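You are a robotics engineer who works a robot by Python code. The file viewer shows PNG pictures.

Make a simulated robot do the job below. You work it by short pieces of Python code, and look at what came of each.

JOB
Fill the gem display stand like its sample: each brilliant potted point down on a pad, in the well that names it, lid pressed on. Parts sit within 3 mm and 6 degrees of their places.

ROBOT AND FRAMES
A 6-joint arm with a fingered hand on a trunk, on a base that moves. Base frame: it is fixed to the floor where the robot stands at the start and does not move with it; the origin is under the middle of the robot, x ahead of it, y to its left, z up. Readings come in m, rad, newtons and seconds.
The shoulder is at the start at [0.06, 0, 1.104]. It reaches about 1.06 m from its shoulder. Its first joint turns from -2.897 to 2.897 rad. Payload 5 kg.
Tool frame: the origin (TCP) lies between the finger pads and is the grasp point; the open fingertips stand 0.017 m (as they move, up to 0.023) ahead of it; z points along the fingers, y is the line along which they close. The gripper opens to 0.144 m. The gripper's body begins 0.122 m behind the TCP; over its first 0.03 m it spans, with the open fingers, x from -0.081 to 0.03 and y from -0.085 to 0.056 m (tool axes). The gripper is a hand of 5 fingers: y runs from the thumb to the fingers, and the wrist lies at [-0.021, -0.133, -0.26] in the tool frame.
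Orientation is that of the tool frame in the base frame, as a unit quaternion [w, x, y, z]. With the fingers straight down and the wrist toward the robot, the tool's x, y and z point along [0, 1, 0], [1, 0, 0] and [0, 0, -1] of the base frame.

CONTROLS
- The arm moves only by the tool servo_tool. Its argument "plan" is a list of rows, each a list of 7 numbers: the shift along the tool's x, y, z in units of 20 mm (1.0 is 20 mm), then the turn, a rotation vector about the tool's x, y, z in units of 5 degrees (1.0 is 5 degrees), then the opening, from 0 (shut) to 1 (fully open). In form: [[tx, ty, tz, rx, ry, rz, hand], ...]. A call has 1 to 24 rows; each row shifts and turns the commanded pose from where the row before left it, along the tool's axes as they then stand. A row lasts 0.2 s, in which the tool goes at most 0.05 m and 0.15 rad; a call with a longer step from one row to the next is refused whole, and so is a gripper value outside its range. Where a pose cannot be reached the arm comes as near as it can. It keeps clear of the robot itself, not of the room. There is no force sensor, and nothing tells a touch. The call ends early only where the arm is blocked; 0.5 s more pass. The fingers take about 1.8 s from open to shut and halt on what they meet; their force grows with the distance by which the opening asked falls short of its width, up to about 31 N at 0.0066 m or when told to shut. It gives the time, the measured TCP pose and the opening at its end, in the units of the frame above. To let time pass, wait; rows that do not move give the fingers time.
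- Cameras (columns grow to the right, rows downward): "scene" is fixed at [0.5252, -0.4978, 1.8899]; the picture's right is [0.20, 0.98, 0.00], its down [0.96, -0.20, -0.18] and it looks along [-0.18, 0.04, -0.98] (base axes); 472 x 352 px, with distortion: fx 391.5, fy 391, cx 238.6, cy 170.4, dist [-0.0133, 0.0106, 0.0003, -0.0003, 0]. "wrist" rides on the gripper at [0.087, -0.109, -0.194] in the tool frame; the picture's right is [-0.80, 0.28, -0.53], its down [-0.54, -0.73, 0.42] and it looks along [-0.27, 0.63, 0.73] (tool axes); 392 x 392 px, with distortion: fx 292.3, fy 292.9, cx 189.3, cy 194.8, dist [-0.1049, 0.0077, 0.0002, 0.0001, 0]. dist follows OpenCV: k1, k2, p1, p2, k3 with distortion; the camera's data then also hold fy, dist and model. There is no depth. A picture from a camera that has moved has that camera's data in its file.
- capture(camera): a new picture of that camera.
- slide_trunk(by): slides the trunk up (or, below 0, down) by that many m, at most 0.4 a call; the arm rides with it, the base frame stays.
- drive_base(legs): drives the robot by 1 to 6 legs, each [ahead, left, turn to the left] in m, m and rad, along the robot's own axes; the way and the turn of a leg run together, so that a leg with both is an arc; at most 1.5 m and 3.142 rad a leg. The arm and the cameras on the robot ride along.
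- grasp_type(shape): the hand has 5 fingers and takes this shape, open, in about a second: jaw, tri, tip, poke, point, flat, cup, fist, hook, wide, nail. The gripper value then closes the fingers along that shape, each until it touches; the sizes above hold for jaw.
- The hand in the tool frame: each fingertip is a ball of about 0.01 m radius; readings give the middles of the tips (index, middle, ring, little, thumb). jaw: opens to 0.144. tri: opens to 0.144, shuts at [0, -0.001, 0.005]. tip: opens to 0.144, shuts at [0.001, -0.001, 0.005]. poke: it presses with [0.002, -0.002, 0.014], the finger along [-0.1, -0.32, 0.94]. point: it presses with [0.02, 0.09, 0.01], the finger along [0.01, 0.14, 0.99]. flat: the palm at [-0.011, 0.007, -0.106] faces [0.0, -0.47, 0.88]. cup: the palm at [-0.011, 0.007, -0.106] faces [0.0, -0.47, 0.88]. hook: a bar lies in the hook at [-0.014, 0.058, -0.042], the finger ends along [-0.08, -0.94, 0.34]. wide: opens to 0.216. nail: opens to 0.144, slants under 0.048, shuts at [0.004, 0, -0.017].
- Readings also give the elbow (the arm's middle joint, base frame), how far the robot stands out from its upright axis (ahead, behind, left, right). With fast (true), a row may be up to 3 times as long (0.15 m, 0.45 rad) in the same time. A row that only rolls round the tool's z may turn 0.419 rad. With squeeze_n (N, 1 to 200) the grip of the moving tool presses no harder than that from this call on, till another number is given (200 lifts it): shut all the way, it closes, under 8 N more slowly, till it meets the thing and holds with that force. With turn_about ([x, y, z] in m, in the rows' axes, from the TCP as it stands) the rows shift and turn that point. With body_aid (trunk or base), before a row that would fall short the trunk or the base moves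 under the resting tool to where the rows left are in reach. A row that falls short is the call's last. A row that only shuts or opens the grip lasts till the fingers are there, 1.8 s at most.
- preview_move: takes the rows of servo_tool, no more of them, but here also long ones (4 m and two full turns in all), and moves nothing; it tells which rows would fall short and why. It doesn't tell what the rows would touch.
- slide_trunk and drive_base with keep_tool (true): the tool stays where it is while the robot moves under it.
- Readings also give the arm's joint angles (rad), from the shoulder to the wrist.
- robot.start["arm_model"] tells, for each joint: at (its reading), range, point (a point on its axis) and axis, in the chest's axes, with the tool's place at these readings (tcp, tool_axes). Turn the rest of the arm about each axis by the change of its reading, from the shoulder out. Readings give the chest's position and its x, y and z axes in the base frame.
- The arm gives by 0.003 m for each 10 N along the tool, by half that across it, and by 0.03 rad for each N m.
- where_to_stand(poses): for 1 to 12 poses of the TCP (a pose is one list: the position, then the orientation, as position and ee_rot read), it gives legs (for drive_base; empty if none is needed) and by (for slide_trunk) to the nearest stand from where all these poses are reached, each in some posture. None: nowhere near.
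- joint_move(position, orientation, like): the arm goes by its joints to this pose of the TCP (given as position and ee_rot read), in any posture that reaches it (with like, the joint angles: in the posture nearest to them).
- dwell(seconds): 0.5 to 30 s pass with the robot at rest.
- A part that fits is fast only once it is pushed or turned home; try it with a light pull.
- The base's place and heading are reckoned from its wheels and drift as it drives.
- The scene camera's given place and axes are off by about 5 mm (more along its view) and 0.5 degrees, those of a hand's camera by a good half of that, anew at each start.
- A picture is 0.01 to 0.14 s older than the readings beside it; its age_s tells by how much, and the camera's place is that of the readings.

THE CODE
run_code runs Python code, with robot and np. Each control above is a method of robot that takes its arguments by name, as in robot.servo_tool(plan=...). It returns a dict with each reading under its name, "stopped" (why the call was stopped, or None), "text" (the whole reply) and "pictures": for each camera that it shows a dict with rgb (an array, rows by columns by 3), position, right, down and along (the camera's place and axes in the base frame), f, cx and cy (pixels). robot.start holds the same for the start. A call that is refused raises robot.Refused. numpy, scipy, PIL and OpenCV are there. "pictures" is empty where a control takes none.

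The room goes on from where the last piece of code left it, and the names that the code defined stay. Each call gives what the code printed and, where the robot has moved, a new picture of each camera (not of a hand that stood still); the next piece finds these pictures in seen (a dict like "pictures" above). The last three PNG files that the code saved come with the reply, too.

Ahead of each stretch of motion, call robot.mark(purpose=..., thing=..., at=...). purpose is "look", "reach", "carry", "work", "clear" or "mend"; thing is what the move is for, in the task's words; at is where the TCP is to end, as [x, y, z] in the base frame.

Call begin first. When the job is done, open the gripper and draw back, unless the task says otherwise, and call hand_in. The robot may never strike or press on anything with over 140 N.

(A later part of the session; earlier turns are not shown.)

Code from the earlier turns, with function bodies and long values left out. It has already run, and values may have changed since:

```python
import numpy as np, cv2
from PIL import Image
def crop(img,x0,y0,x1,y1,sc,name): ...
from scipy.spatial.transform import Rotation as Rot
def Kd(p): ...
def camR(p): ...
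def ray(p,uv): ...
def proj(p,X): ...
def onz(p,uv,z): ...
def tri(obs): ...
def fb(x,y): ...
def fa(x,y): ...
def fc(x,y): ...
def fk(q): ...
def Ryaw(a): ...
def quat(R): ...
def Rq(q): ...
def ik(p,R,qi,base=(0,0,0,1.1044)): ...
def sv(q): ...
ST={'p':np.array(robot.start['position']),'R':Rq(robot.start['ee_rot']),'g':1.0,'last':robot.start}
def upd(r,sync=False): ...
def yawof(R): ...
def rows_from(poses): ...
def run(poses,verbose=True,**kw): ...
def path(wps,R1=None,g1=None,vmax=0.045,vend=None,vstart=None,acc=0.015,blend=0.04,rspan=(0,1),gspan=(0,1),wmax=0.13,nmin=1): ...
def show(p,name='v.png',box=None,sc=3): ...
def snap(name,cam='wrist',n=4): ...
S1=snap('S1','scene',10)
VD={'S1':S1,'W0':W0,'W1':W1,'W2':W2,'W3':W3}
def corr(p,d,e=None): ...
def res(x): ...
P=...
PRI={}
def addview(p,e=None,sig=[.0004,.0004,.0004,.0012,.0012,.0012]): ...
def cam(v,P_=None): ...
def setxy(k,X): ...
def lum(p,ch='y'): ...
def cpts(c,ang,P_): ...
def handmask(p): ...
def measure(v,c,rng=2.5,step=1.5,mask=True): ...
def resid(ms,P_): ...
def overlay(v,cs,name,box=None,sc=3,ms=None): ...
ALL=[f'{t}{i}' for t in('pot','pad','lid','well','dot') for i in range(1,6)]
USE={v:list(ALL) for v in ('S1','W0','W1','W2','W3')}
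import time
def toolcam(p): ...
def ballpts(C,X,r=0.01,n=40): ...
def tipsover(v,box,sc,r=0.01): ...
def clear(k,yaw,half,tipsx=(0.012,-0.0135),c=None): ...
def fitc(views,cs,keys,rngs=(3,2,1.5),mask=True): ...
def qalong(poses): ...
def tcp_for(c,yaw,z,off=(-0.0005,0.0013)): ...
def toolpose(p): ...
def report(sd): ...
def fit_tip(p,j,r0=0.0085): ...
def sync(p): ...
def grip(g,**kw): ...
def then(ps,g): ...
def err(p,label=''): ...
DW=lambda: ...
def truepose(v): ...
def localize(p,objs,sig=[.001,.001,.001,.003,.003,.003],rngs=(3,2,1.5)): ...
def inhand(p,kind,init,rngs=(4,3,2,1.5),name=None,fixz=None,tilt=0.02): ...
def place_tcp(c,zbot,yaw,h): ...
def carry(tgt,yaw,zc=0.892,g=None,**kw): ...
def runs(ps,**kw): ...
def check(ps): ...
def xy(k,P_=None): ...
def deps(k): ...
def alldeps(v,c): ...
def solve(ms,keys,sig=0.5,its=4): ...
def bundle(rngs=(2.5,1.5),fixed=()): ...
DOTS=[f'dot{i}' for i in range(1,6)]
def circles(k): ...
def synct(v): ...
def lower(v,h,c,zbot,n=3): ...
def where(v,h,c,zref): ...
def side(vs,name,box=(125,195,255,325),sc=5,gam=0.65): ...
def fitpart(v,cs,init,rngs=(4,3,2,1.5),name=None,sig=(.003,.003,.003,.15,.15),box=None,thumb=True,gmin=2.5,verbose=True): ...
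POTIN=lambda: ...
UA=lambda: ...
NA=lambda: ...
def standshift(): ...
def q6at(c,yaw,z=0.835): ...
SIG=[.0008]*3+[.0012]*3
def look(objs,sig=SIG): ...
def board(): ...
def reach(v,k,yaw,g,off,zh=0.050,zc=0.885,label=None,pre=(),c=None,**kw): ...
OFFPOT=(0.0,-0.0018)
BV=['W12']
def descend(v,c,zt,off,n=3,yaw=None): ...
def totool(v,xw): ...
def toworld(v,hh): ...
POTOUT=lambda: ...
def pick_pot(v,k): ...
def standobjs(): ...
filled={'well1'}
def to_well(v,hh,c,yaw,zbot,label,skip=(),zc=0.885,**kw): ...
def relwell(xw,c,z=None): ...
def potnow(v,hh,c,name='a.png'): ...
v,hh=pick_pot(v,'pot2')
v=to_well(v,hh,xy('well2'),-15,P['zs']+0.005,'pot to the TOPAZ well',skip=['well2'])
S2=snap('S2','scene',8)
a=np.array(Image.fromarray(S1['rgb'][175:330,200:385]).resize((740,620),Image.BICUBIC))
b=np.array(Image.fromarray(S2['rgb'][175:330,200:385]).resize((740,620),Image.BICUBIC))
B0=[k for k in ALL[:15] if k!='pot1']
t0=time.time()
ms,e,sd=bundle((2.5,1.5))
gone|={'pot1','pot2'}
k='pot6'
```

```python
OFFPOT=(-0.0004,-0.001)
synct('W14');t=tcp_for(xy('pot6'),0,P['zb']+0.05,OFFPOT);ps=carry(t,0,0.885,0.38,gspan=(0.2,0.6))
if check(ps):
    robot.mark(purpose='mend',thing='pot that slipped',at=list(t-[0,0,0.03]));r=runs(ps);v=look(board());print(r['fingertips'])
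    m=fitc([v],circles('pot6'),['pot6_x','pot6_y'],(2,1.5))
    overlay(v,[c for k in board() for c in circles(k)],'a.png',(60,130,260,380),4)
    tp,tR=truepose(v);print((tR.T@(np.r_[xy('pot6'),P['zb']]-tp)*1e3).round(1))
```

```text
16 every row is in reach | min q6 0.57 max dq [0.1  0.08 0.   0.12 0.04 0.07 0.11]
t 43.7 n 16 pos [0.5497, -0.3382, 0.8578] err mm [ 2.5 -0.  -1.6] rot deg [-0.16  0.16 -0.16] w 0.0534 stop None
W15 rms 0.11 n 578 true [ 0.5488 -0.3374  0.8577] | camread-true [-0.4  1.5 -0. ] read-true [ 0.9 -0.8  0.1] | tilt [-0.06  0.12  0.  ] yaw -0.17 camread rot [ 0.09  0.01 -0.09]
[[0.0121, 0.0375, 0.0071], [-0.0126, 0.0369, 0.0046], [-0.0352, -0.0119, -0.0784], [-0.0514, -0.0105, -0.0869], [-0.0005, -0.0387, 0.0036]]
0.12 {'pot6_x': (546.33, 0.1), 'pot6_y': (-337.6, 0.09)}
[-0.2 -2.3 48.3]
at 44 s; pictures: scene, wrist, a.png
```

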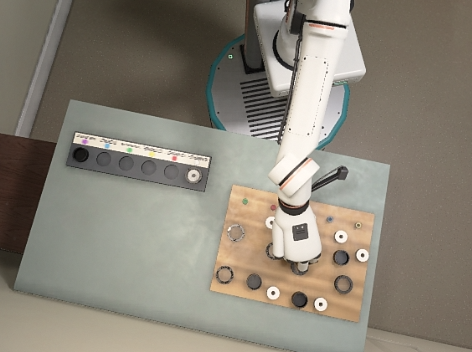

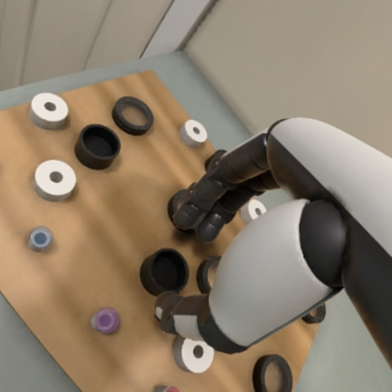

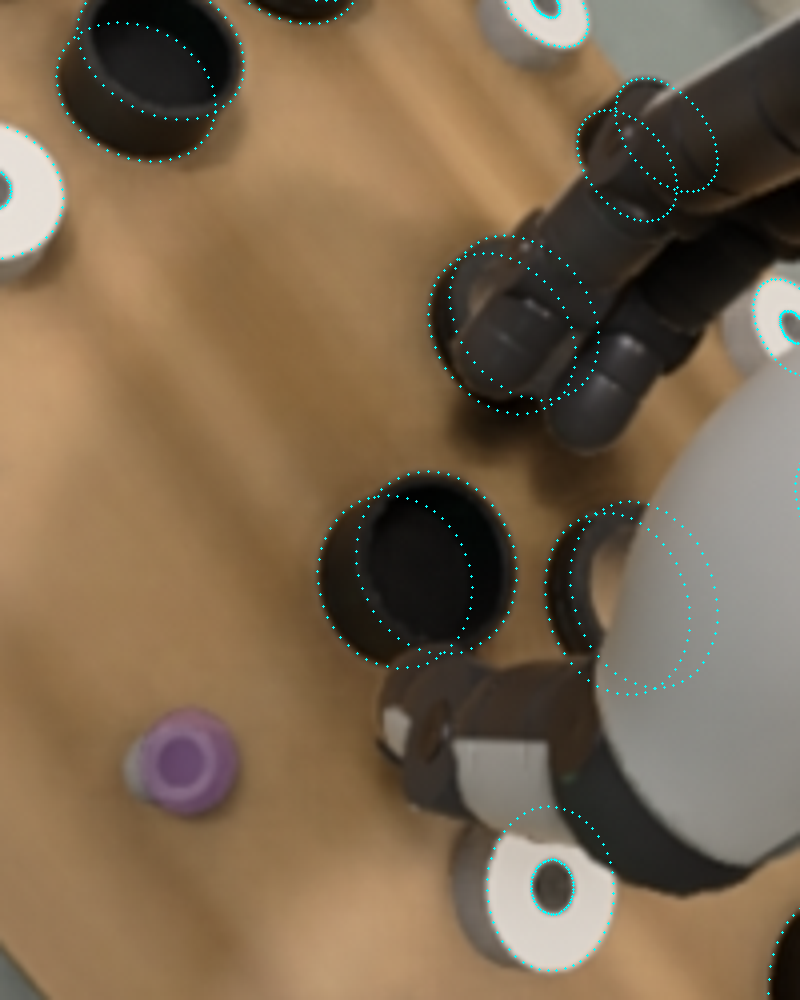

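```python
def pick_pot(v,k,dz=0.0192,sq=14):
    ps=descend(v,xy(k),P['zb']+dz,OFFPOT);r=run(then(then(ps,ST['g']),0.0),squeeze_n=sq);gone.add(k);print(r['fingertips'][:2],r['fingertips'][4])
    v=look(board());BV.append(v);tp,tR=truepose(v);b=tp+tR@[0,-0.0023,0];b[2]=P['zb']
    xw=fitpart(v,POTOUT(),b,name='p.png',sig=(.003,.003,.0003,.05,.05));return v,totool(v,xw)
def tipcentre(T):
    T=np.array(T)[[0,1,4],:2];A=2*(T[1:]-T[0]);b=(T[1:]**2).sum(1)-(T[0]**2).sum();c=np.linalg.solve(A,b);return (c*1e3).round(1),round(np.linalg.norm(T[0]-c)*1e3,1)
v,hh=pick_pot(v,'pot6');print(tipcentre(VD[v]['tips']));print(ST['last']['text']);side(['W13',v],'a.png')
```

```text
t 46.0 n 5 pos [0.5457, -0.3386, 0.8295] err mm [-1.6 -1.4  0.9] rot deg [-0.19  0.12  0.01] w 0.0333 stop None
[[0.0125, 0.0255, 0.0047], [-0.013, 0.0245, 0.0052]] [-0.0001, -0.0287, 0.0043]
W16 rms 0.11 n 510 true [ 0.5456 -0.338   0.8298] | camread-true [-0.3  0.2  0.2] read-true [ 0.1 -0.6 -0.3] | tilt [-0.03  0.13  0.  ] yaw -0.16 camread rot [ 0.12 -0.02 -0.08]
W16 part [ 0.5447 -0.3374  0.8093] tilt [0.5 0. ] sd [0.2 0.2 0.3] [0.3 0.4] rms 0.25 n 141 | in tool [ 0.6 -0.8 20.5]
(array([ 0.7, -0.3]), np.float64(28.4))
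time: 46.0
position: [0.5457, -0.3386, 0.8295]
ee_rot: [0.0, 0.708, 0.706, -0.003]
gripper_width: 0.0333
shape: tri
fingertips: [[0.0125, 0.0255, 0.0047], [-0.013, 0.0245, 0.0052], [-0.0348, -0.0099, -0.0806], [-0.0507, -0.0109, -0.09], [-0.0001, -0.0287, 0.0043]]
joint angles: [0.384, 0.171, 0.0, 1.99, 0.433, 0.499, -0.956]
elbow: [0.0752, -0.2222, 1.2877]
joints allow a turn about the tool's z of: [0.0, -1.745]
trunk travel left (down, up): [-0.353, 0.237]
robot x, y, heading: [-0.0723, -0.1843, -0.0]
stands out: [0.702, 0.319, 0.319, 0.319]
chest position: [-0.0751, -0.1847, 0.9439]
chest axes: [[1.0, -0.0011, -0.0009], [0.0011, 1.0, 0.0001], [0.0009, -0.0001, 1.0]]
at 46 s; pictures: scene, wrist, a.png
```

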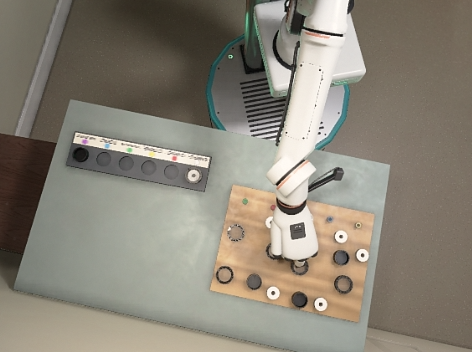

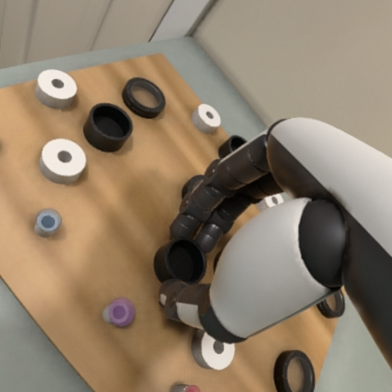

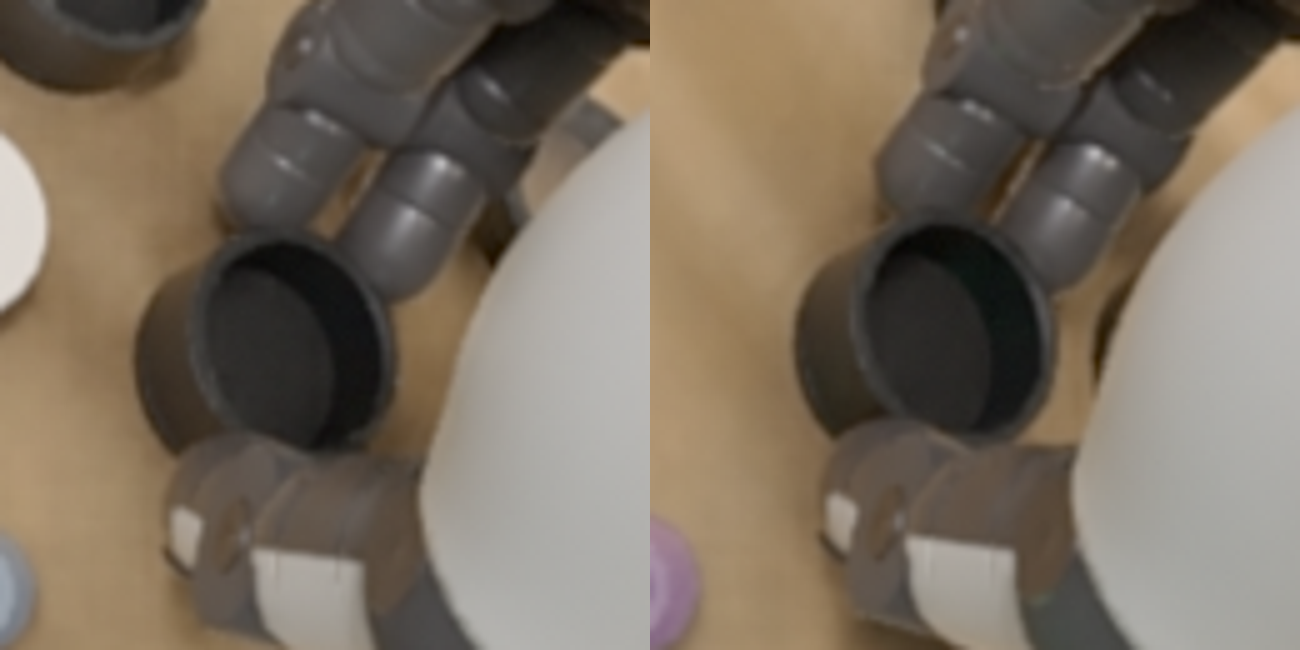

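```python
def held(v,hh,cs,name='p.png',sig=(.0015,.0015,.0015,.08,.08)):
    xw=fitpart(v,cs,toworld(v,hh),name=name,sig=sig,rngs=(3,2,1.5));h2=totool(v,xw);print('   slip mm',((h2[:3]-hh[:3])*1e3).round(1),'axis',np.degrees(h2[3:5]).round(1),'was',np.degrees(hh[3:5]).round(1));return h2
synct(v);robot.mark(purpose='carry',thing='pot to the TOPAZ well',at=list(np.r_[xy('well2'),0.834]))
r=run(path([ST['p']+[0,0,0.022]],vmax=0.009,vstart=0.004,vend=0.006));print(r['fingertips'])
v2=look(board());h2=held(v2,hh,POTOUT());side([v,v2],'a.png')
```

```text
t 47.2 n 3 pos [0.5459, -0.3383, 0.8528] err mm [ 0.3 -0.3  1. ] rot deg [-0.13  0.03 -0.  ] w 0.0322 stop None
[[0.0134, 0.024, 0.0049], [-0.013, 0.0245, 0.0052], [-0.0346, -0.0071, -0.0924], [-0.0516, -0.0068, -0.1002], [-0.0001, -0.0287, 0.0043]]
W17 rms 0.1 n 517 true [ 0.5459 -0.3384  0.8525] | camread-true [ 0.2 -0.5  0.3] read-true [-0.   0.1  0.3] | tilt [-0.06  0.06  0.  ] yaw -0.22 camread rot [ 0.05  0.   -0.07]
W17 part [ 0.5457 -0.338   0.8318] tilt [-0.3  0.3] sd [0.3 0.2 0.5] [0.3 0.4] rms 0.22 n 140 | in tool [ 0.3 -0.2 20.7]
   slip mm [-0.3  0.6  0.1] axis [0.3 0.2] was [-0.5 -0.1]
at 47 s; pictures: scene, wrist, a.png
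```

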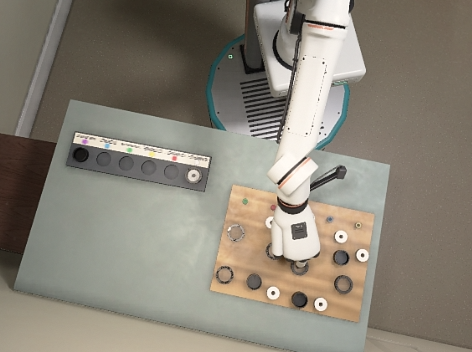

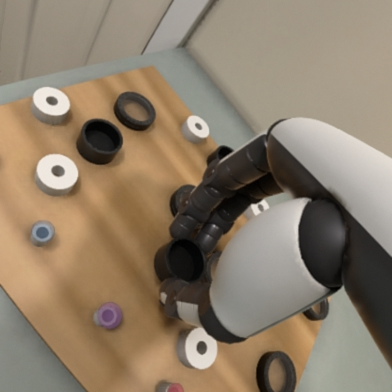

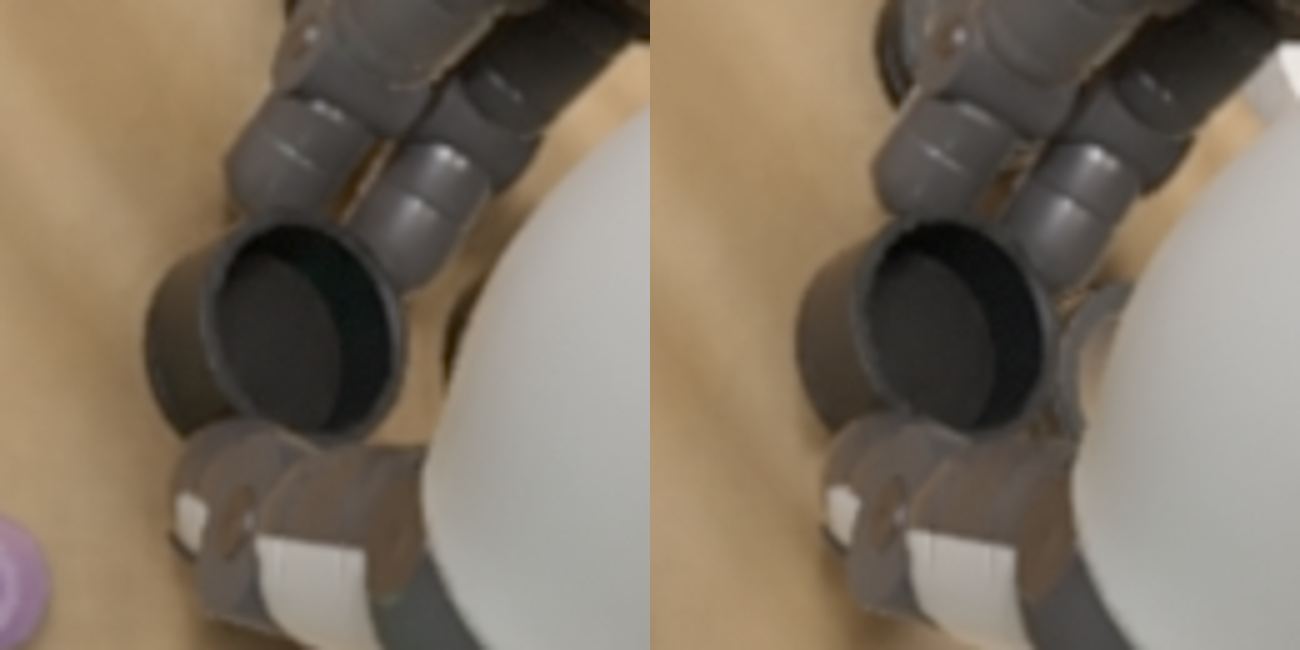

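```python
def carry(tgt,yaw,zc=0.885,g=None,vmax=0.049,**kw):
    p=ST['p'];return path([[p[0],p[1],max(zc,p[2])],[tgt[0],tgt[1],zc],tgt],Ryaw(yaw),g,rspan=(0.12,0.88),blend=0.05,vmax=vmax,**kw)
hh=h2
v=to_well(v2,hh,xy('well2'),-15,P['zs']+0.006,'pot to the TOPAZ well',skip=['well2'],zc=0.88,vmax=0.042,acc=0.009)
relwell(toworld(v,hh),xy('well2'));xw=potnow(v,hh,xy('well2'));side([v2,v],'b.png')
```

```text
19 every row is in reach | min q6 0.58 max dq [0.09 0.06 0.   0.09 0.04 0.05 0.11]
t 52.1 n 19 pos [0.2352, -0.8126, 0.8426] err mm [ 1.  -2.4 -1.5] rot deg [0.   0.   0.05] w 0.0316 stop None
[[0.0127, 0.0244, 0.0051], [-0.013, 0.0245, 0.0052]] [-0.0014, -0.0288, 0.004]
W18 rms 0.2 n 288 true [ 0.2349 -0.8116  0.8441] | camread-true [ 0.4 -1.2  0.5] read-true [ 0.3 -1.  -1.5] | tilt [-0.11 -0.23 -0.  ] yaw -14.95 camread rot [-0.04 -0.03 -0.02]
   rel place u,n,z mm [-1.1  1.3  6. ] top leans to u,n deg [ 0.3 -0. ]
W18 part [ 0.2334 -0.8096  0.8231] tilt [-0.3  0.9] sd [0.3 0.3 0.5] [0.3 0.5] rms 0.4 n 117 | in tool [ 1.6 -2.  21. ]
   rel place u,n,z mm [-0.1 -0.7  5.6] top leans to u,n deg [0.6 0.7]
at 52 s; pictures: scene, wrist, b.png
```

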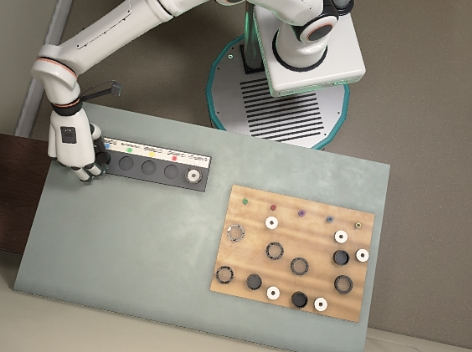

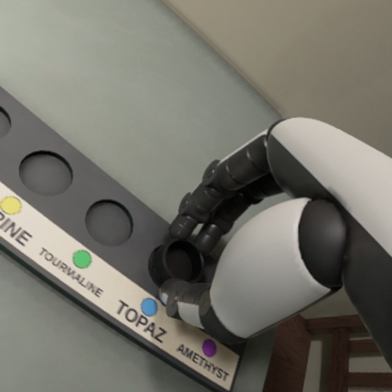

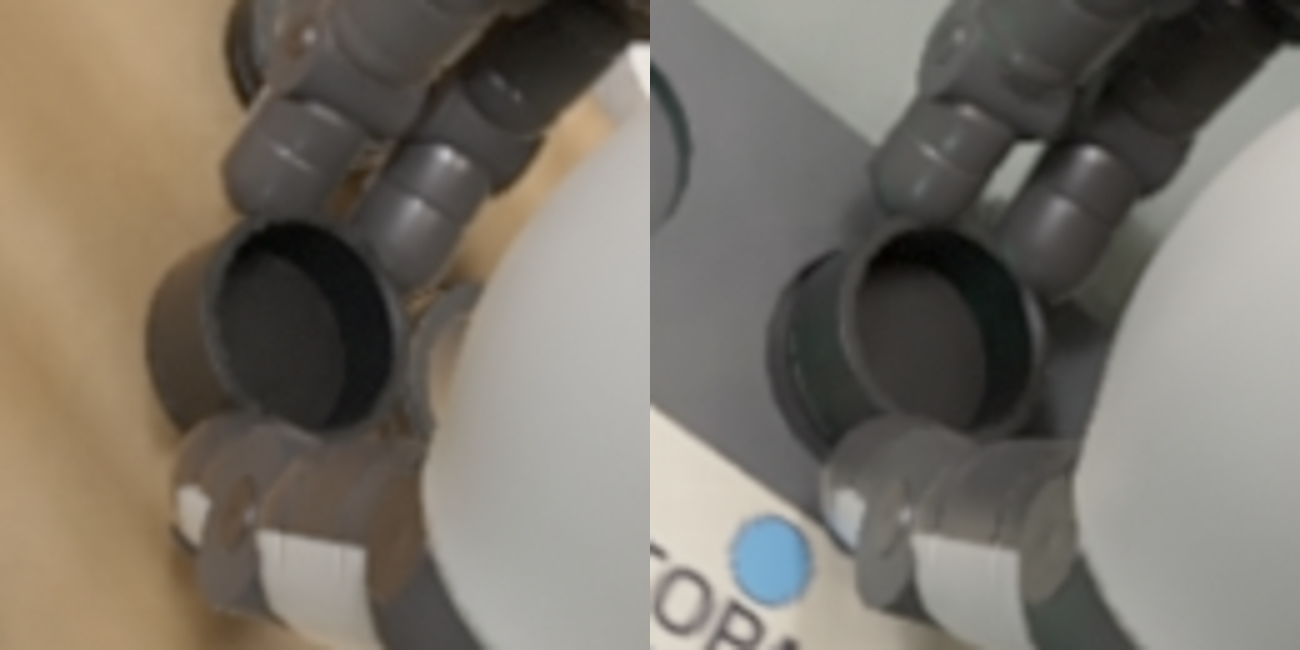

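```python
print(tipcentre(VD[v2]['tips']),tipcentre(VD[v]['tips']))
for vv in (v2,v): print([fit_tip(VD[vv],j)[0] for j in(0,1)])
def potnow(v,hh,c,name='p.png',sig=(.0004,.0004,.003,.08,.08)):
    xw=fitpart(v,POTIN(),toworld(v,hh),name=name,sig=sig,rngs=(3,2,1.5));relwell(xw,c);return totool(v,xw)
h3=potnow(v,hh,xy('well2'))
BIAS=lambda:UA()[:2]*0.0003
r=run(lower(v,h3,xy('well2')+BIAS(),P['zs']+0.0015,2))
v=look([k for k in standobjs() if k!='well2']);h3=potnow(v,h3,xy('well2'));side(['W7',v],'b.png')
```

```text
(array([-0.3, -0.6]), np.float64(28.1)) (array([-0.2, -0.6]), np.float64(28.2))
[array([178.5, 229.4]), array([206.3, 251.4])]
[array([180.1, 229.6]), array([203.5, 243.7])]
W18 part [ 0.2348 -0.8115  0.82  ] tilt [-1.1  0.9] sd [0.3 0.3 0.5] [0.3 0.5] rms 0.32 n 118 | in tool [ 0.1 -0.2 24. ]
   rel place u,n,z mm [-1.3  1.3  2.6] top leans to u,n deg [1.4 0.4]
t 52.7 n 2 pos [0.2337, -0.8102, 0.8437] err mm [-0.6 -0.6  0.7] rot deg [-0.07  0.09 -0.01] w 0.0315 stop None
W19 rms 0.2 n 293 true [ 0.2343 -0.8092  0.8436] | camread-true [-1.   1.3  0.6] read-true [-0.6 -1.   0.1] | tilt [-0.13 -0.26 -0.  ] yaw -14.98 camread rot [ 0.03 -0.01 -0.  ]
W19 part [ 0.2342 -0.8092  0.8194] tilt [-1.4  1.2] sd [0.2 0.3 0.5] [0.3 0.4] rms 0.3 n 120 | in tool [-0.  -0.2 24.2]
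   rel place u,n,z mm [ 0.6 -0.1  2. ] top leans to u,n deg [1.7 0.6]
at 53 s; pictures: scene, wrist, b.png
```

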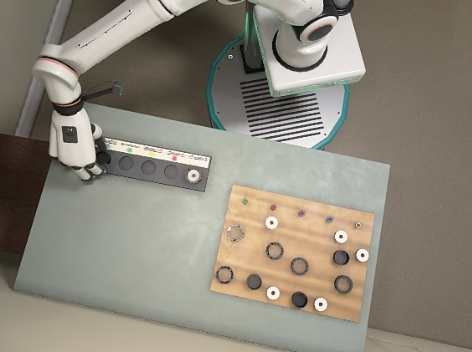

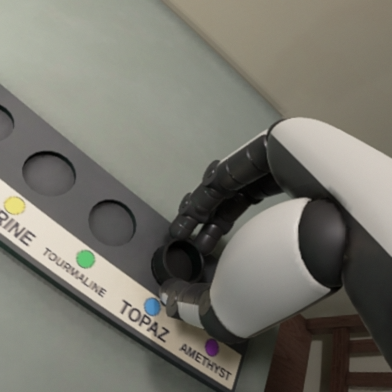

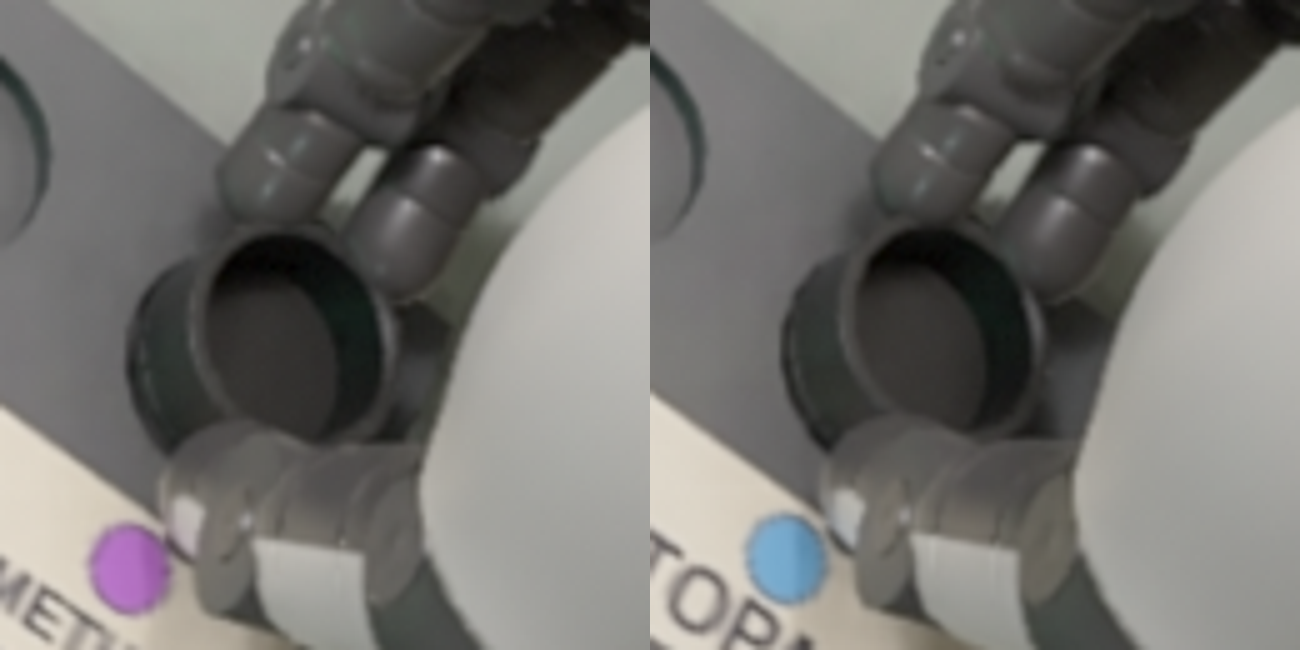

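```python
r=run(lower(v,h3,xy('well2')+UA()[:2]*0.0005,P['zs']-0.0045,2))
v=look([k for k in standobjs() if k!='well2']);h3=potnow(v,h3,xy('well2'));side(['W19',v],'b.png')
```

```text
t 53.4 n 2 pos [0.2326, -0.8095, 0.8405] err mm [-1.8 -0.2  3.3] rot deg [-0.06  0.13  0.02] w 0.0316 stop None
W20 rms 0.2 n 297 true [ 0.234  -0.8095  0.8401] | camread-true [-0.1  0.2 -0.4] read-true [-1.4 -0.   0.4] | tilt [-0.22 -0.28 -0.  ] yaw -14.99 camread rot [-0.   -0.01 -0.  ]
W20 part [ 0.2341 -0.8092  0.8157] tilt [0.8 2.2] sd [0.3 0.4 0.6] [0.3 0.4] rms 0.27 n 110 | in tool [ 0.3 -0.1 24.4]
   rel place u,n,z mm [ 0.5 -0.2 -1.7] top leans to u,n deg [0.1 2.4]
at 53 s; pictures: scene, wrist, b.png
```

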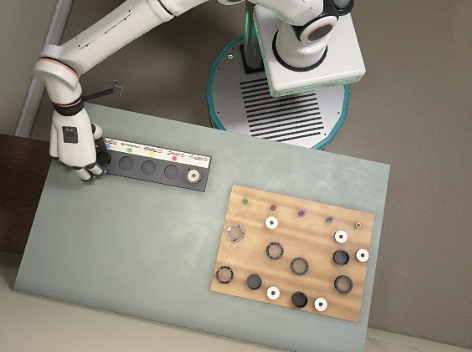

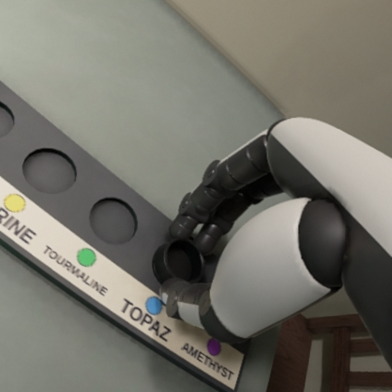

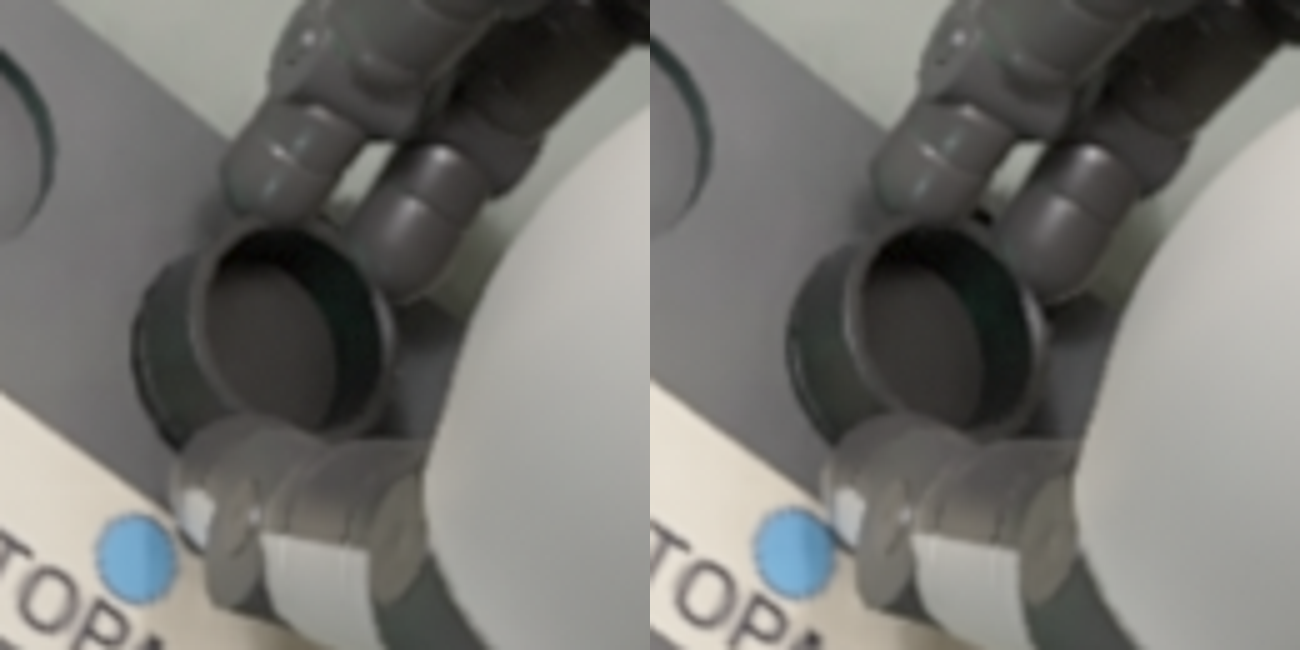

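```python
def nudge(ds,g=None):
    p=ST['p'].copy();out=[]
    for d in ds:
        p=p+(UA()*d[0]+NA()*d[1]+[0,0,d[2]])*1e-3;out.append((p.copy(),ST['R'].copy(),ST['g'] if g is None else g))
    return out
synct(v);r=run(nudge([(-0.3,0.4,2.2),(-0.3,0.5,0),(0,0,-1.2),(0,0,-1.0)]))
v=look([k for k in standobjs() if k!='well2']);h3=potnow(v,h3,xy('well2'));side(['W20',v],'b.png')
```

```text
t 54.6 n 4 pos [0.234, -0.8092, 0.8376] err mm [-0.6  1.2 -2.5] rot deg [0.31 0.35 0.03] w 0.0315 stop None
W21 rms 0.2 n 293 true [ 0.2348 -0.8104  0.8373] | camread-true [-1.  -0.6  0.2] read-true [-0.8  1.2  0.3] | tilt [ 0.05 -0.12  0.  ] yaw -14.95 camread rot [-0.    0.   -0.04]
W21 part [ 0.2347 -0.8104  0.813 ] tilt [-1.   1.5] sd [0.3 0.4 0.6] [0.3 0.5] rms 0.33 n 116 | in tool [-0.1 -0.2 24.3]
   rel place u,n,z mm [-0.3  0.8 -4.5] top leans to u,n deg [1.4 1. ]
at 55 s; pictures: scene, wrist, b.png
```

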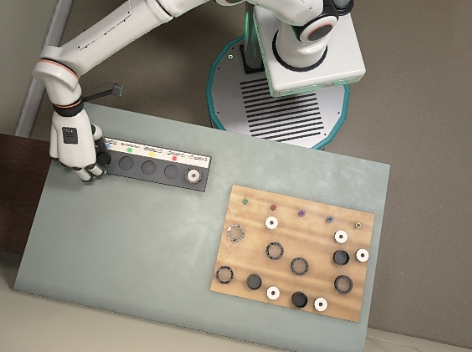

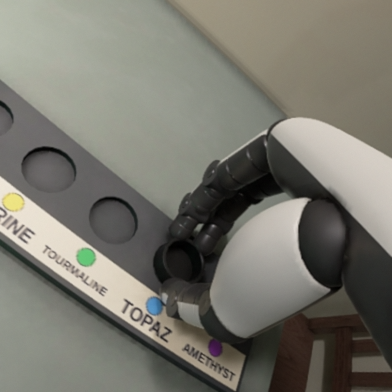

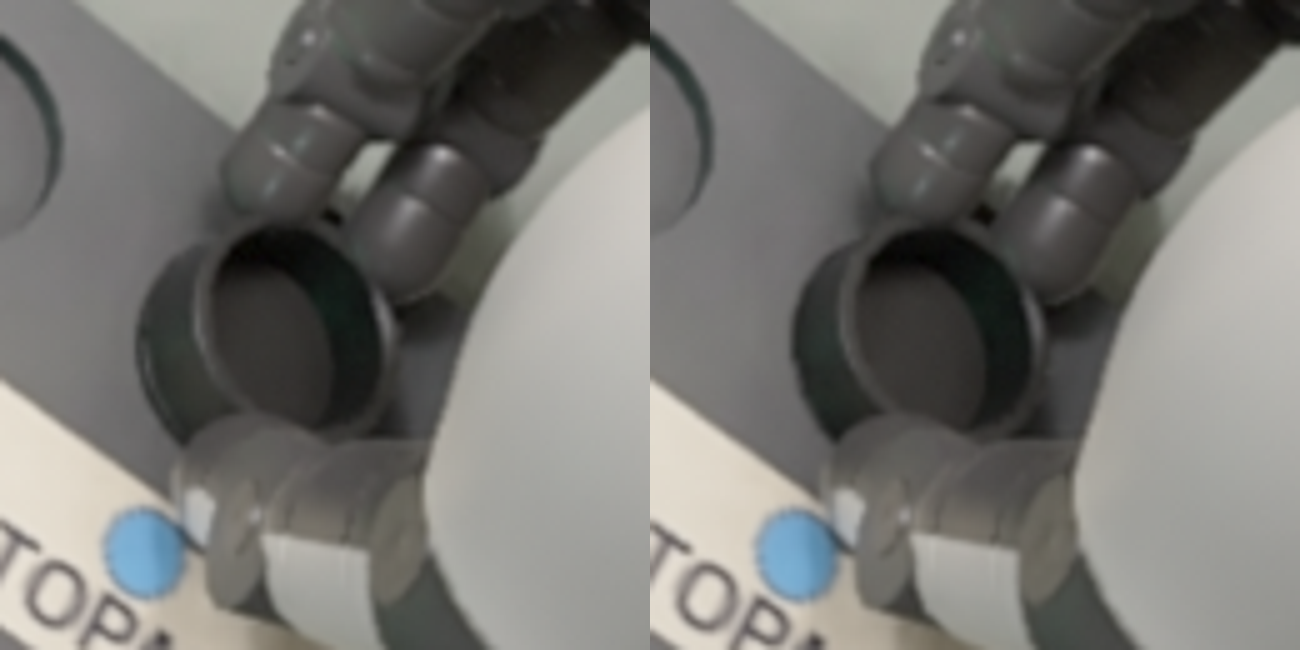

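```python
SEAT={}
def release_pot(v,w,g=0.38):
    synct(v);robot.mark(purpose='clear',thing=f'pot in its well',at=list(ST['p']+[0,0,0.045]))
    r=run(grip(g));v=look([k for k in standobjs() if k!=w])
    xw=fitpart(v,POTIN(),np.r_[xy(w),P['zs']-0.0058,0,0],name='p.png',sig=(.001,.001,.0005,.15,.15));relwell(xw,xy(w));SEAT[w]=xw;filled.add(w)
    return v,np.degrees(np.hypot(*xw[3:]))
v,tl=release_pot(v,'well2')
for k in('pot3','pot4','pot5'): print(k,[(y,round(clear(k,y,0.0375)[0]*1e3)) for y in range(-70,30,5)])
side([v],'b.png')
```

```text
t 56.3 n 1 pos [0.2342, -0.8091, 0.8375] err mm [-0.6  1.3  0.2] rot deg [ 0.04  0.19 -0.  ] w 0.0549 stop None
W22 rms 0.19 n 283 true [ 0.2349 -0.8103  0.8372] | camread-true [-1.  -0.6  0.3] read-true [-0.7  1.2  0.3] | tilt [ 0.06 -0.12  0.  ] yaw -14.98 camread rot [-0.01  0.01 -0.01]
W22 part [ 0.2344 -0.8097  0.8117] tilt [0.2 0. ] sd [0.2 0.3 0.4] [0.3 0.4] rms 0.35 n 156 | in tool [ 0.4 -0.6 25.5]
   rel place u,n,z mm [ 0.2  0.3 -5.8] top leans to u,n deg [-0.2  0.1]
pot3 [(-70, 1), (-65, 4), (-60, 7), (-55, 7), (-50, 4), (-45, 1), (-40, -1), (-35, -2), (-30, -4), (-25, -6), (-20, -8), (-15, -8), (-10, -8), (-5, -7), (0, -6), (5, -4), (10, -4), (15, -4), (20, -3), (25, -1)]
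pot4 [(-70, 13), (-65, 16), (-60, 18), (-55, 22), (-50, 25), (-45, 26), (-40, 27), (-35, 27), (-30, 25), (-25, 21), (-20, 18), (-15, 15), (-10, 11), (-5, 8), (0, 4), (5, 1), (10, -2), (15, -4), (20, -7), (25, -8)]
pot5 [(-70, 12), (-65, 15), (-60, 18), (-55, 22), (-50, 25), (-45, 23), (-40, 21), (-35, 18), (-30, 17), (-25, 15), (-20, 14), (-15, 14), (-10, 14), (-5, 15), (0, 16), (5, 12), (10, 9), (15, 6), (20, 2), (25, -1)]
at 56 s; pictures: scene, wrist, b.png
```

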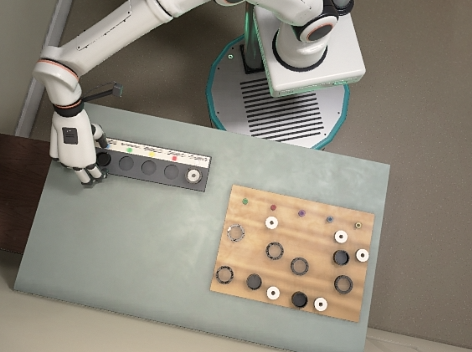

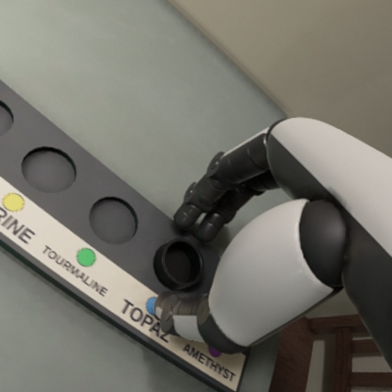

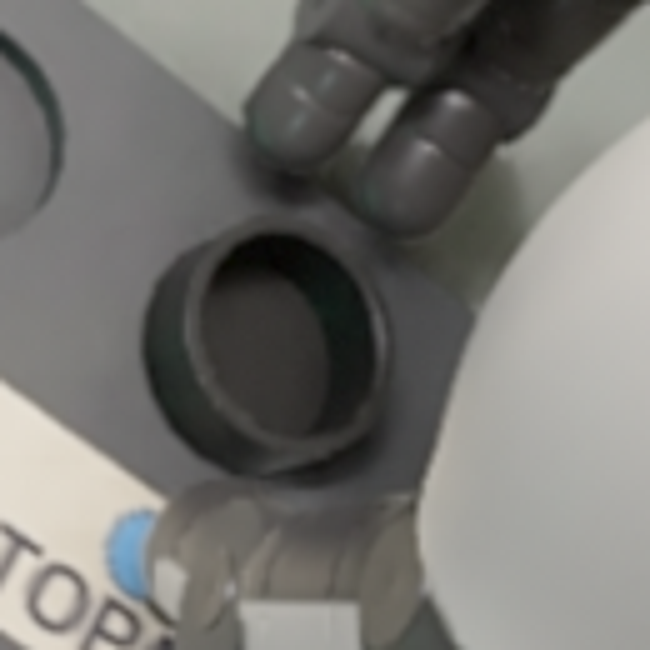

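```python
def pick_pot(v,k,dz=0.0185,sq=6):
    ps=descend(v,xy(k),P['zb']+dz,OFFPOT);ps=then(then(ps,ST['g']),0.0);r=run(ps+ps[-1:],squeeze_n=sq);gone.add(k);print(r['fingertips'][:2],r['fingertips'][4],tipcentre(r['fingertips']))
    v=look(board());BV.append(v);tp,tR=truepose(v);b=tp+tR@[0,-0.001,0];b[2]=P['zb']
    xw=fitpart(v,POTOUT(),b,name='p.png',sig=(.003,.003,.0003,.05,.05));return v,totool(v,xw)
v=reach(v,'pot4',-18,0.38,OFFPOT,label='third pot',zc=0.878);BV.append(v)
m=fitc([v],circles('pot4'),['pot4_x','pot4_y'],(2,1.5))
v,hh=pick_pot(v,'pot4');side(['W16',v],'a.png')
```

```text
15 every row is in reach | min q6 0.62 max dq [0.09 0.06 0.   0.08 0.08 0.08 0.16]
t 60.3 n 15 pos [0.6377, -0.4663, 0.8575] err mm [-1.4  0.6 -1.9] rot deg [-0.2   0.28  0.18] w 0.0549 stop None
W23 rms 0.19 n 464 true [ 0.6389 -0.4662  0.8573] | camread-true [ 0.4 -1.2 -0.4] read-true [-1.2 -0.1  0.2] | tilt [-0.19  0.13  0.  ] yaw -17.92 camread rot [-0.    0.01 -0.02]
0.1 {'pot4_x': (638.07, 0.11), 'pot4_y': (-466.97, 0.09)}
t 63.1 n 6 pos [0.639, -0.4672, 0.8277] err mm [-0.1 -0.3 -0.2] rot deg [-0.01  0.15  0.1 ] w 0.0325 stop None
[[0.0132, 0.0225, 0.006], [-0.0115, 0.0241, 0.0061]] [0.0002, -0.0298, 0.004] (array([-0.8, -1.8]), np.float64(28.0))
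W24 rms 0.25 n 459 true [ 0.6392 -0.467   0.827 ] | camread-true [-0.4  0.4 -0.2] read-true [-0.2 -0.2  0.7] | tilt [-0.18  0.09  0.  ] yaw -17.89 camread rot [ 0.03  0.01 -0.07]
W24 part [ 0.6368 -0.4667  0.8093] tilt [0.  0.7] sd [0.2 0.2 0.3] [0.3 0.4] rms 0.27 n 144 | in tool [-0.4 -2.3 17.8]
at 63 s; pictures: scene, wrist, a.png
```

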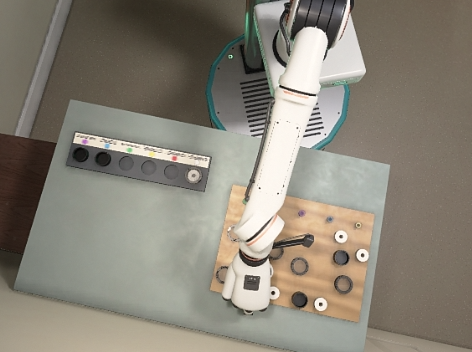

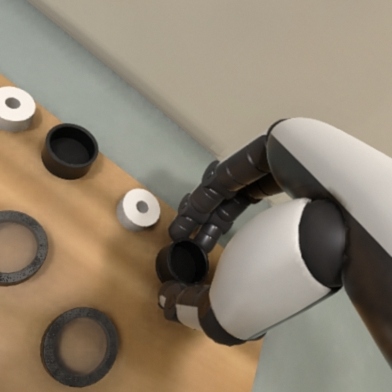

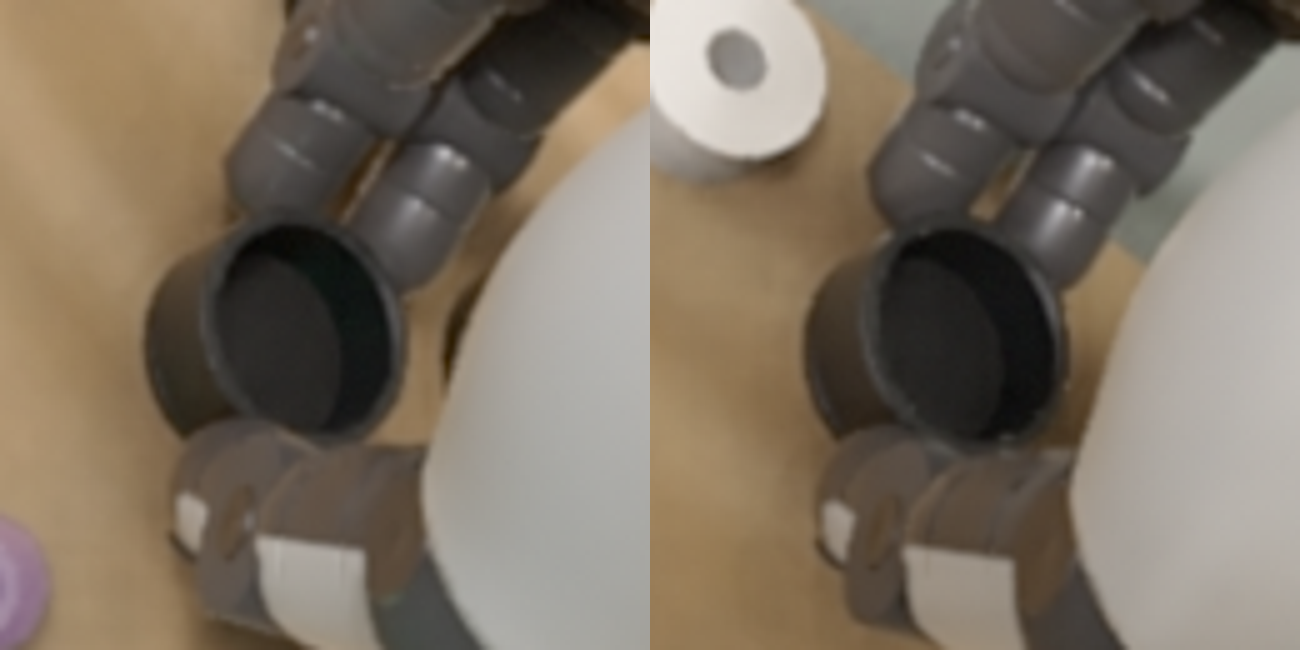

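```python
vg=v
v=to_well(v,hh,xy('well3'),-18,P['zs']+0.007,'pot to the TOURMALINE well',skip=['well3'],zc=0.872,vmax=0.042,acc=0.009)
print(tipcentre(VD[v]['tips']))
h3=potnow(v,hh,xy('well3'));side([vg,v],'b.png')
```

```text
17 every row is in reach | min q6 0.56 max dq [0.08 0.04 0.   0.05 0.08 0.06 0.13]
t 67.7 n 17 pos [0.2605, -0.7506, 0.8422] err mm [ 0.1  0.1 -0. ] rot deg [0.03 0.16 0.02] w 0.0311 stop None
[[0.0132, 0.0225, 0.006], [-0.0115, 0.0241, 0.0061]] [0.0011, -0.03, 0.0045]
W25 rms 0.25 n 283 true [ 0.2606 -0.7499  0.8433] | camread-true [-0.4 -1.8 -0.7] read-true [-0.1 -0.7 -1.1] | tilt [ 0.06 -0.01 -0.  ] yaw -17.97 camread rot [-0.03  0.01 -0.01]
(array([-0.8, -1.9]), np.float64(28.1))
W25 part [ 0.2589 -0.7495  0.8244] tilt [ 0.6 -0.7] sd [0.3 0.4 0.5] [0.4 0.5] rms 0.34 n 109 | in tool [-0.2 -1.7 18.9]
   rel place u,n,z mm [1.1 0.4 6.9] top leans to u,n deg [-0.8 -0.4]
at 68 s; pictures: scene, wrist, b.png
```

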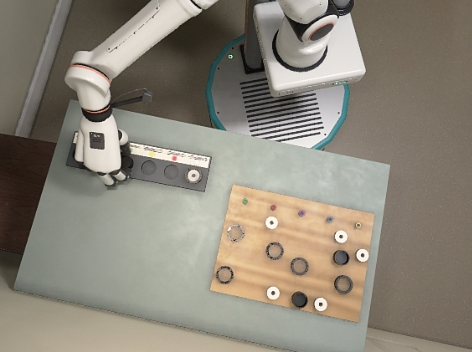

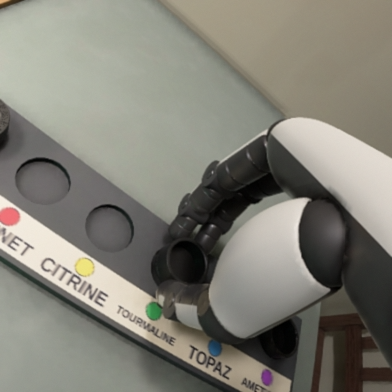

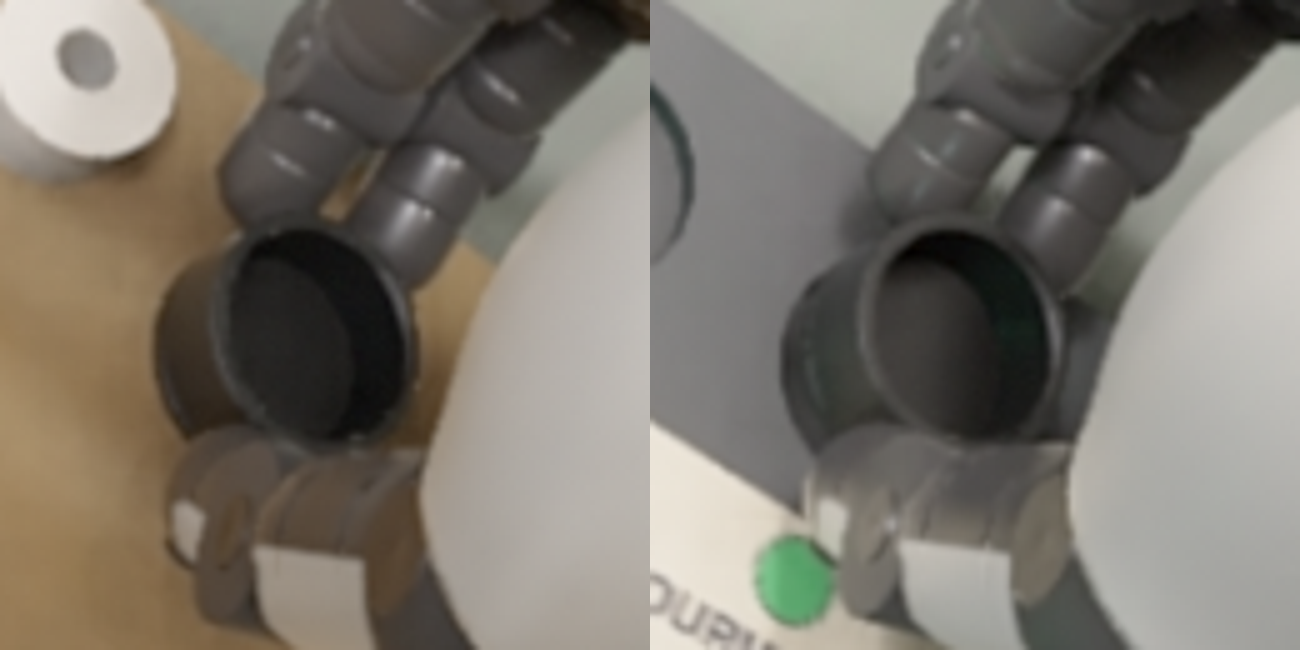

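```python
AIM=lambda w:xy(w)+NA()[:2]*0.0003
def off(v,hh,c):
    d=toworld(v,hh)[:2]-c;return np.hypot(*d)*1e3
r=run(lower(v,h3,AIM('well3'),P['zs']+0.0015,2))
v=look([k for k in standobjs() if k!='well3']);h3=potnow(v,h3,xy('well3'),sig=(.0004,.0004,.001,.08,.08));print(off(v,h3,AIM('well3')))
if off(v,h3,AIM('well3'))<0.9:
    r=run(lower(v,h3,AIM('well3'),P['zs']-0.003,3))
    v2=look([k for k in standobjs() if k!='well3']);h4=potnow(v2,h3,xy('well3'),sig=(.0008,.0008,.001,.08,.08));side([v,v2],'b.png');v=v2
```

```text
t 68.4 n 2 pos [0.2595, -0.7521, 0.837] err mm [-0.6 -1.3 -0.9] rot deg [-0.03  0.17 -0.  ] w 0.03 stop None
W26 rms 0.22 n 278 true [ 0.2599 -0.7511  0.8384] | camread-true [ 0.6 -0.7 -0.7] read-true [-0.4 -1.  -1.4] | tilt [ 0.11 -0.06  0.  ] yaw -17.95 camread rot [ 0.   -0.03 -0.04]
W26 part [ 0.2579 -0.751   0.8193] tilt [ 0.1 -0.9] sd [0.3 0.4 0.5] [0.5 0.5] rms 0.34 n 109 | in tool [-0.6 -2.  19.1]
   rel place u,n,z mm [-0.7  0.1  1.8] top leans to u,n deg [-0.4 -0.8]
0.7432317574668298
t 69.2 n 3 pos [0.2597, -0.7507, 0.835] err mm [-0.7 -0.1  1.4] rot deg [-0.01  0.13 -0.03] w 0.03 stop None
W27 rms 0.19 n 282 true [ 0.2603 -0.7509  0.8351] | camread-true [ 1.2 -1.4  0.8] read-true [-0.6  0.2 -0.1] | tilt [ 0.14  0.08 -0.  ] yaw -17.9 camread rot [-0.03 -0.06 -0.01]
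W27 part [ 0.2583 -0.7514  0.8155] tilt [-0.2  0. ] sd [0.3 0.5 0.7] [0.5 0.5] rms 0.34 n 109 | in tool [-1.1 -1.7 19.6]
   rel place u,n,z mm [-0.9  0.6 -2. ] top leans to u,n deg [ 0.2 -0. ]
at 69 s; pictures: scene, wrist, b.png
```

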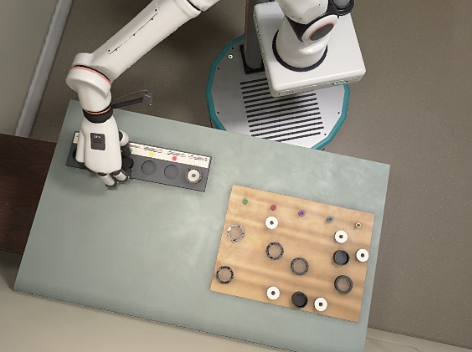

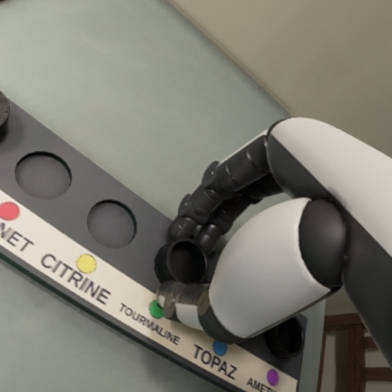

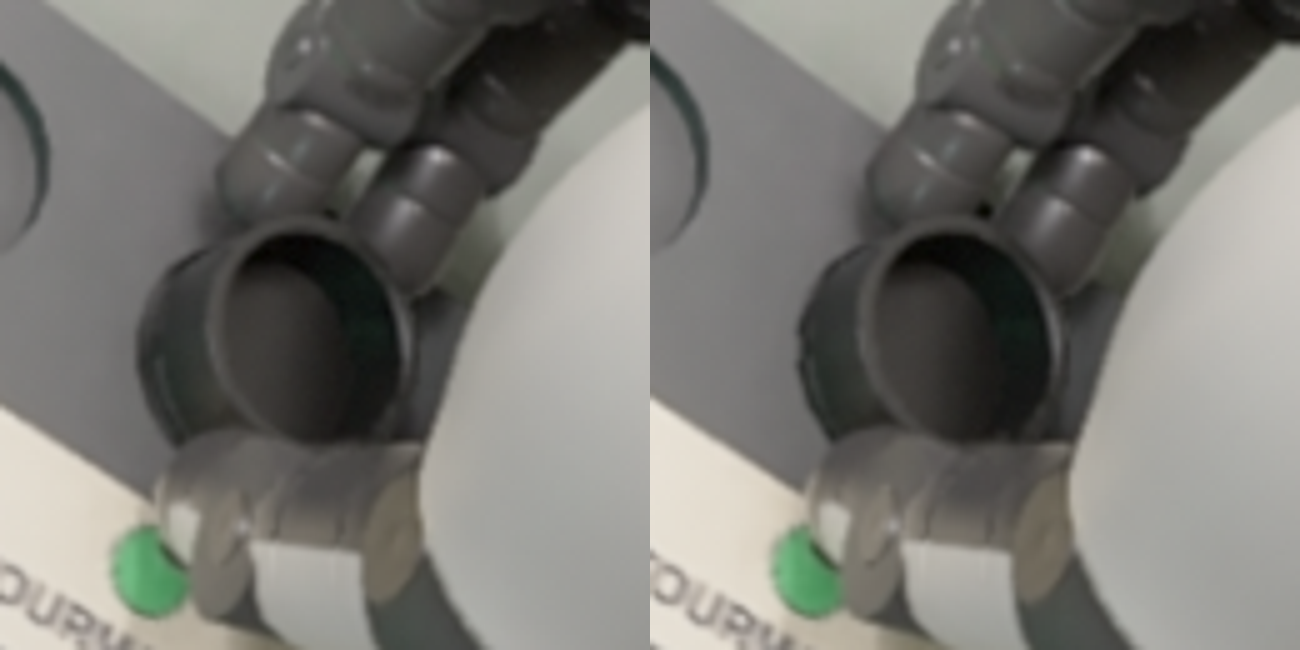

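```python
z0=truepose(v)[0][2];synct(v);r=run(nudge([(0.5,0,-1.2)]))
v2=look([k for k in standobjs() if k!='well3']);h4=potnow(v2,h4,xy('well3'),sig=(.0008,.0008,.001,.08,.08));print((truepose(v2)[0][2]-z0)*1e3);side([v,v2],'b.png');v=v2
```

```text
t 69.6 n 1 pos [0.26, -0.7508, 0.835] err mm [-0.5 -0.3  1.1] rot deg [-0.12  0.08 -0.07] w 0.03 stop None
W28 rms 0.19 n 282 true [ 0.2605 -0.751   0.835 ] | camread-true [ 1.2 -1.4  0.7] read-true [-0.5  0.2 -0. ] | tilt [ 0.19  0.11 -0.  ] yaw -17.93 camread rot [-0.03 -0.05 -0.  ]
W28 part [ 0.2586 -0.7514  0.8153] tilt [ 0.1 -0.6] sd [0.3 0.5 0.6] [0.5 0.6] rms 0.35 n 107 | in tool [-1.  -1.6 19.7]
   rel place u,n,z mm [-0.7  0.9 -2.2] top leans to u,n deg [-0.3 -0.5]
-0.048604788402073495
at 70 s; pictures: scene, wrist, b.png
```

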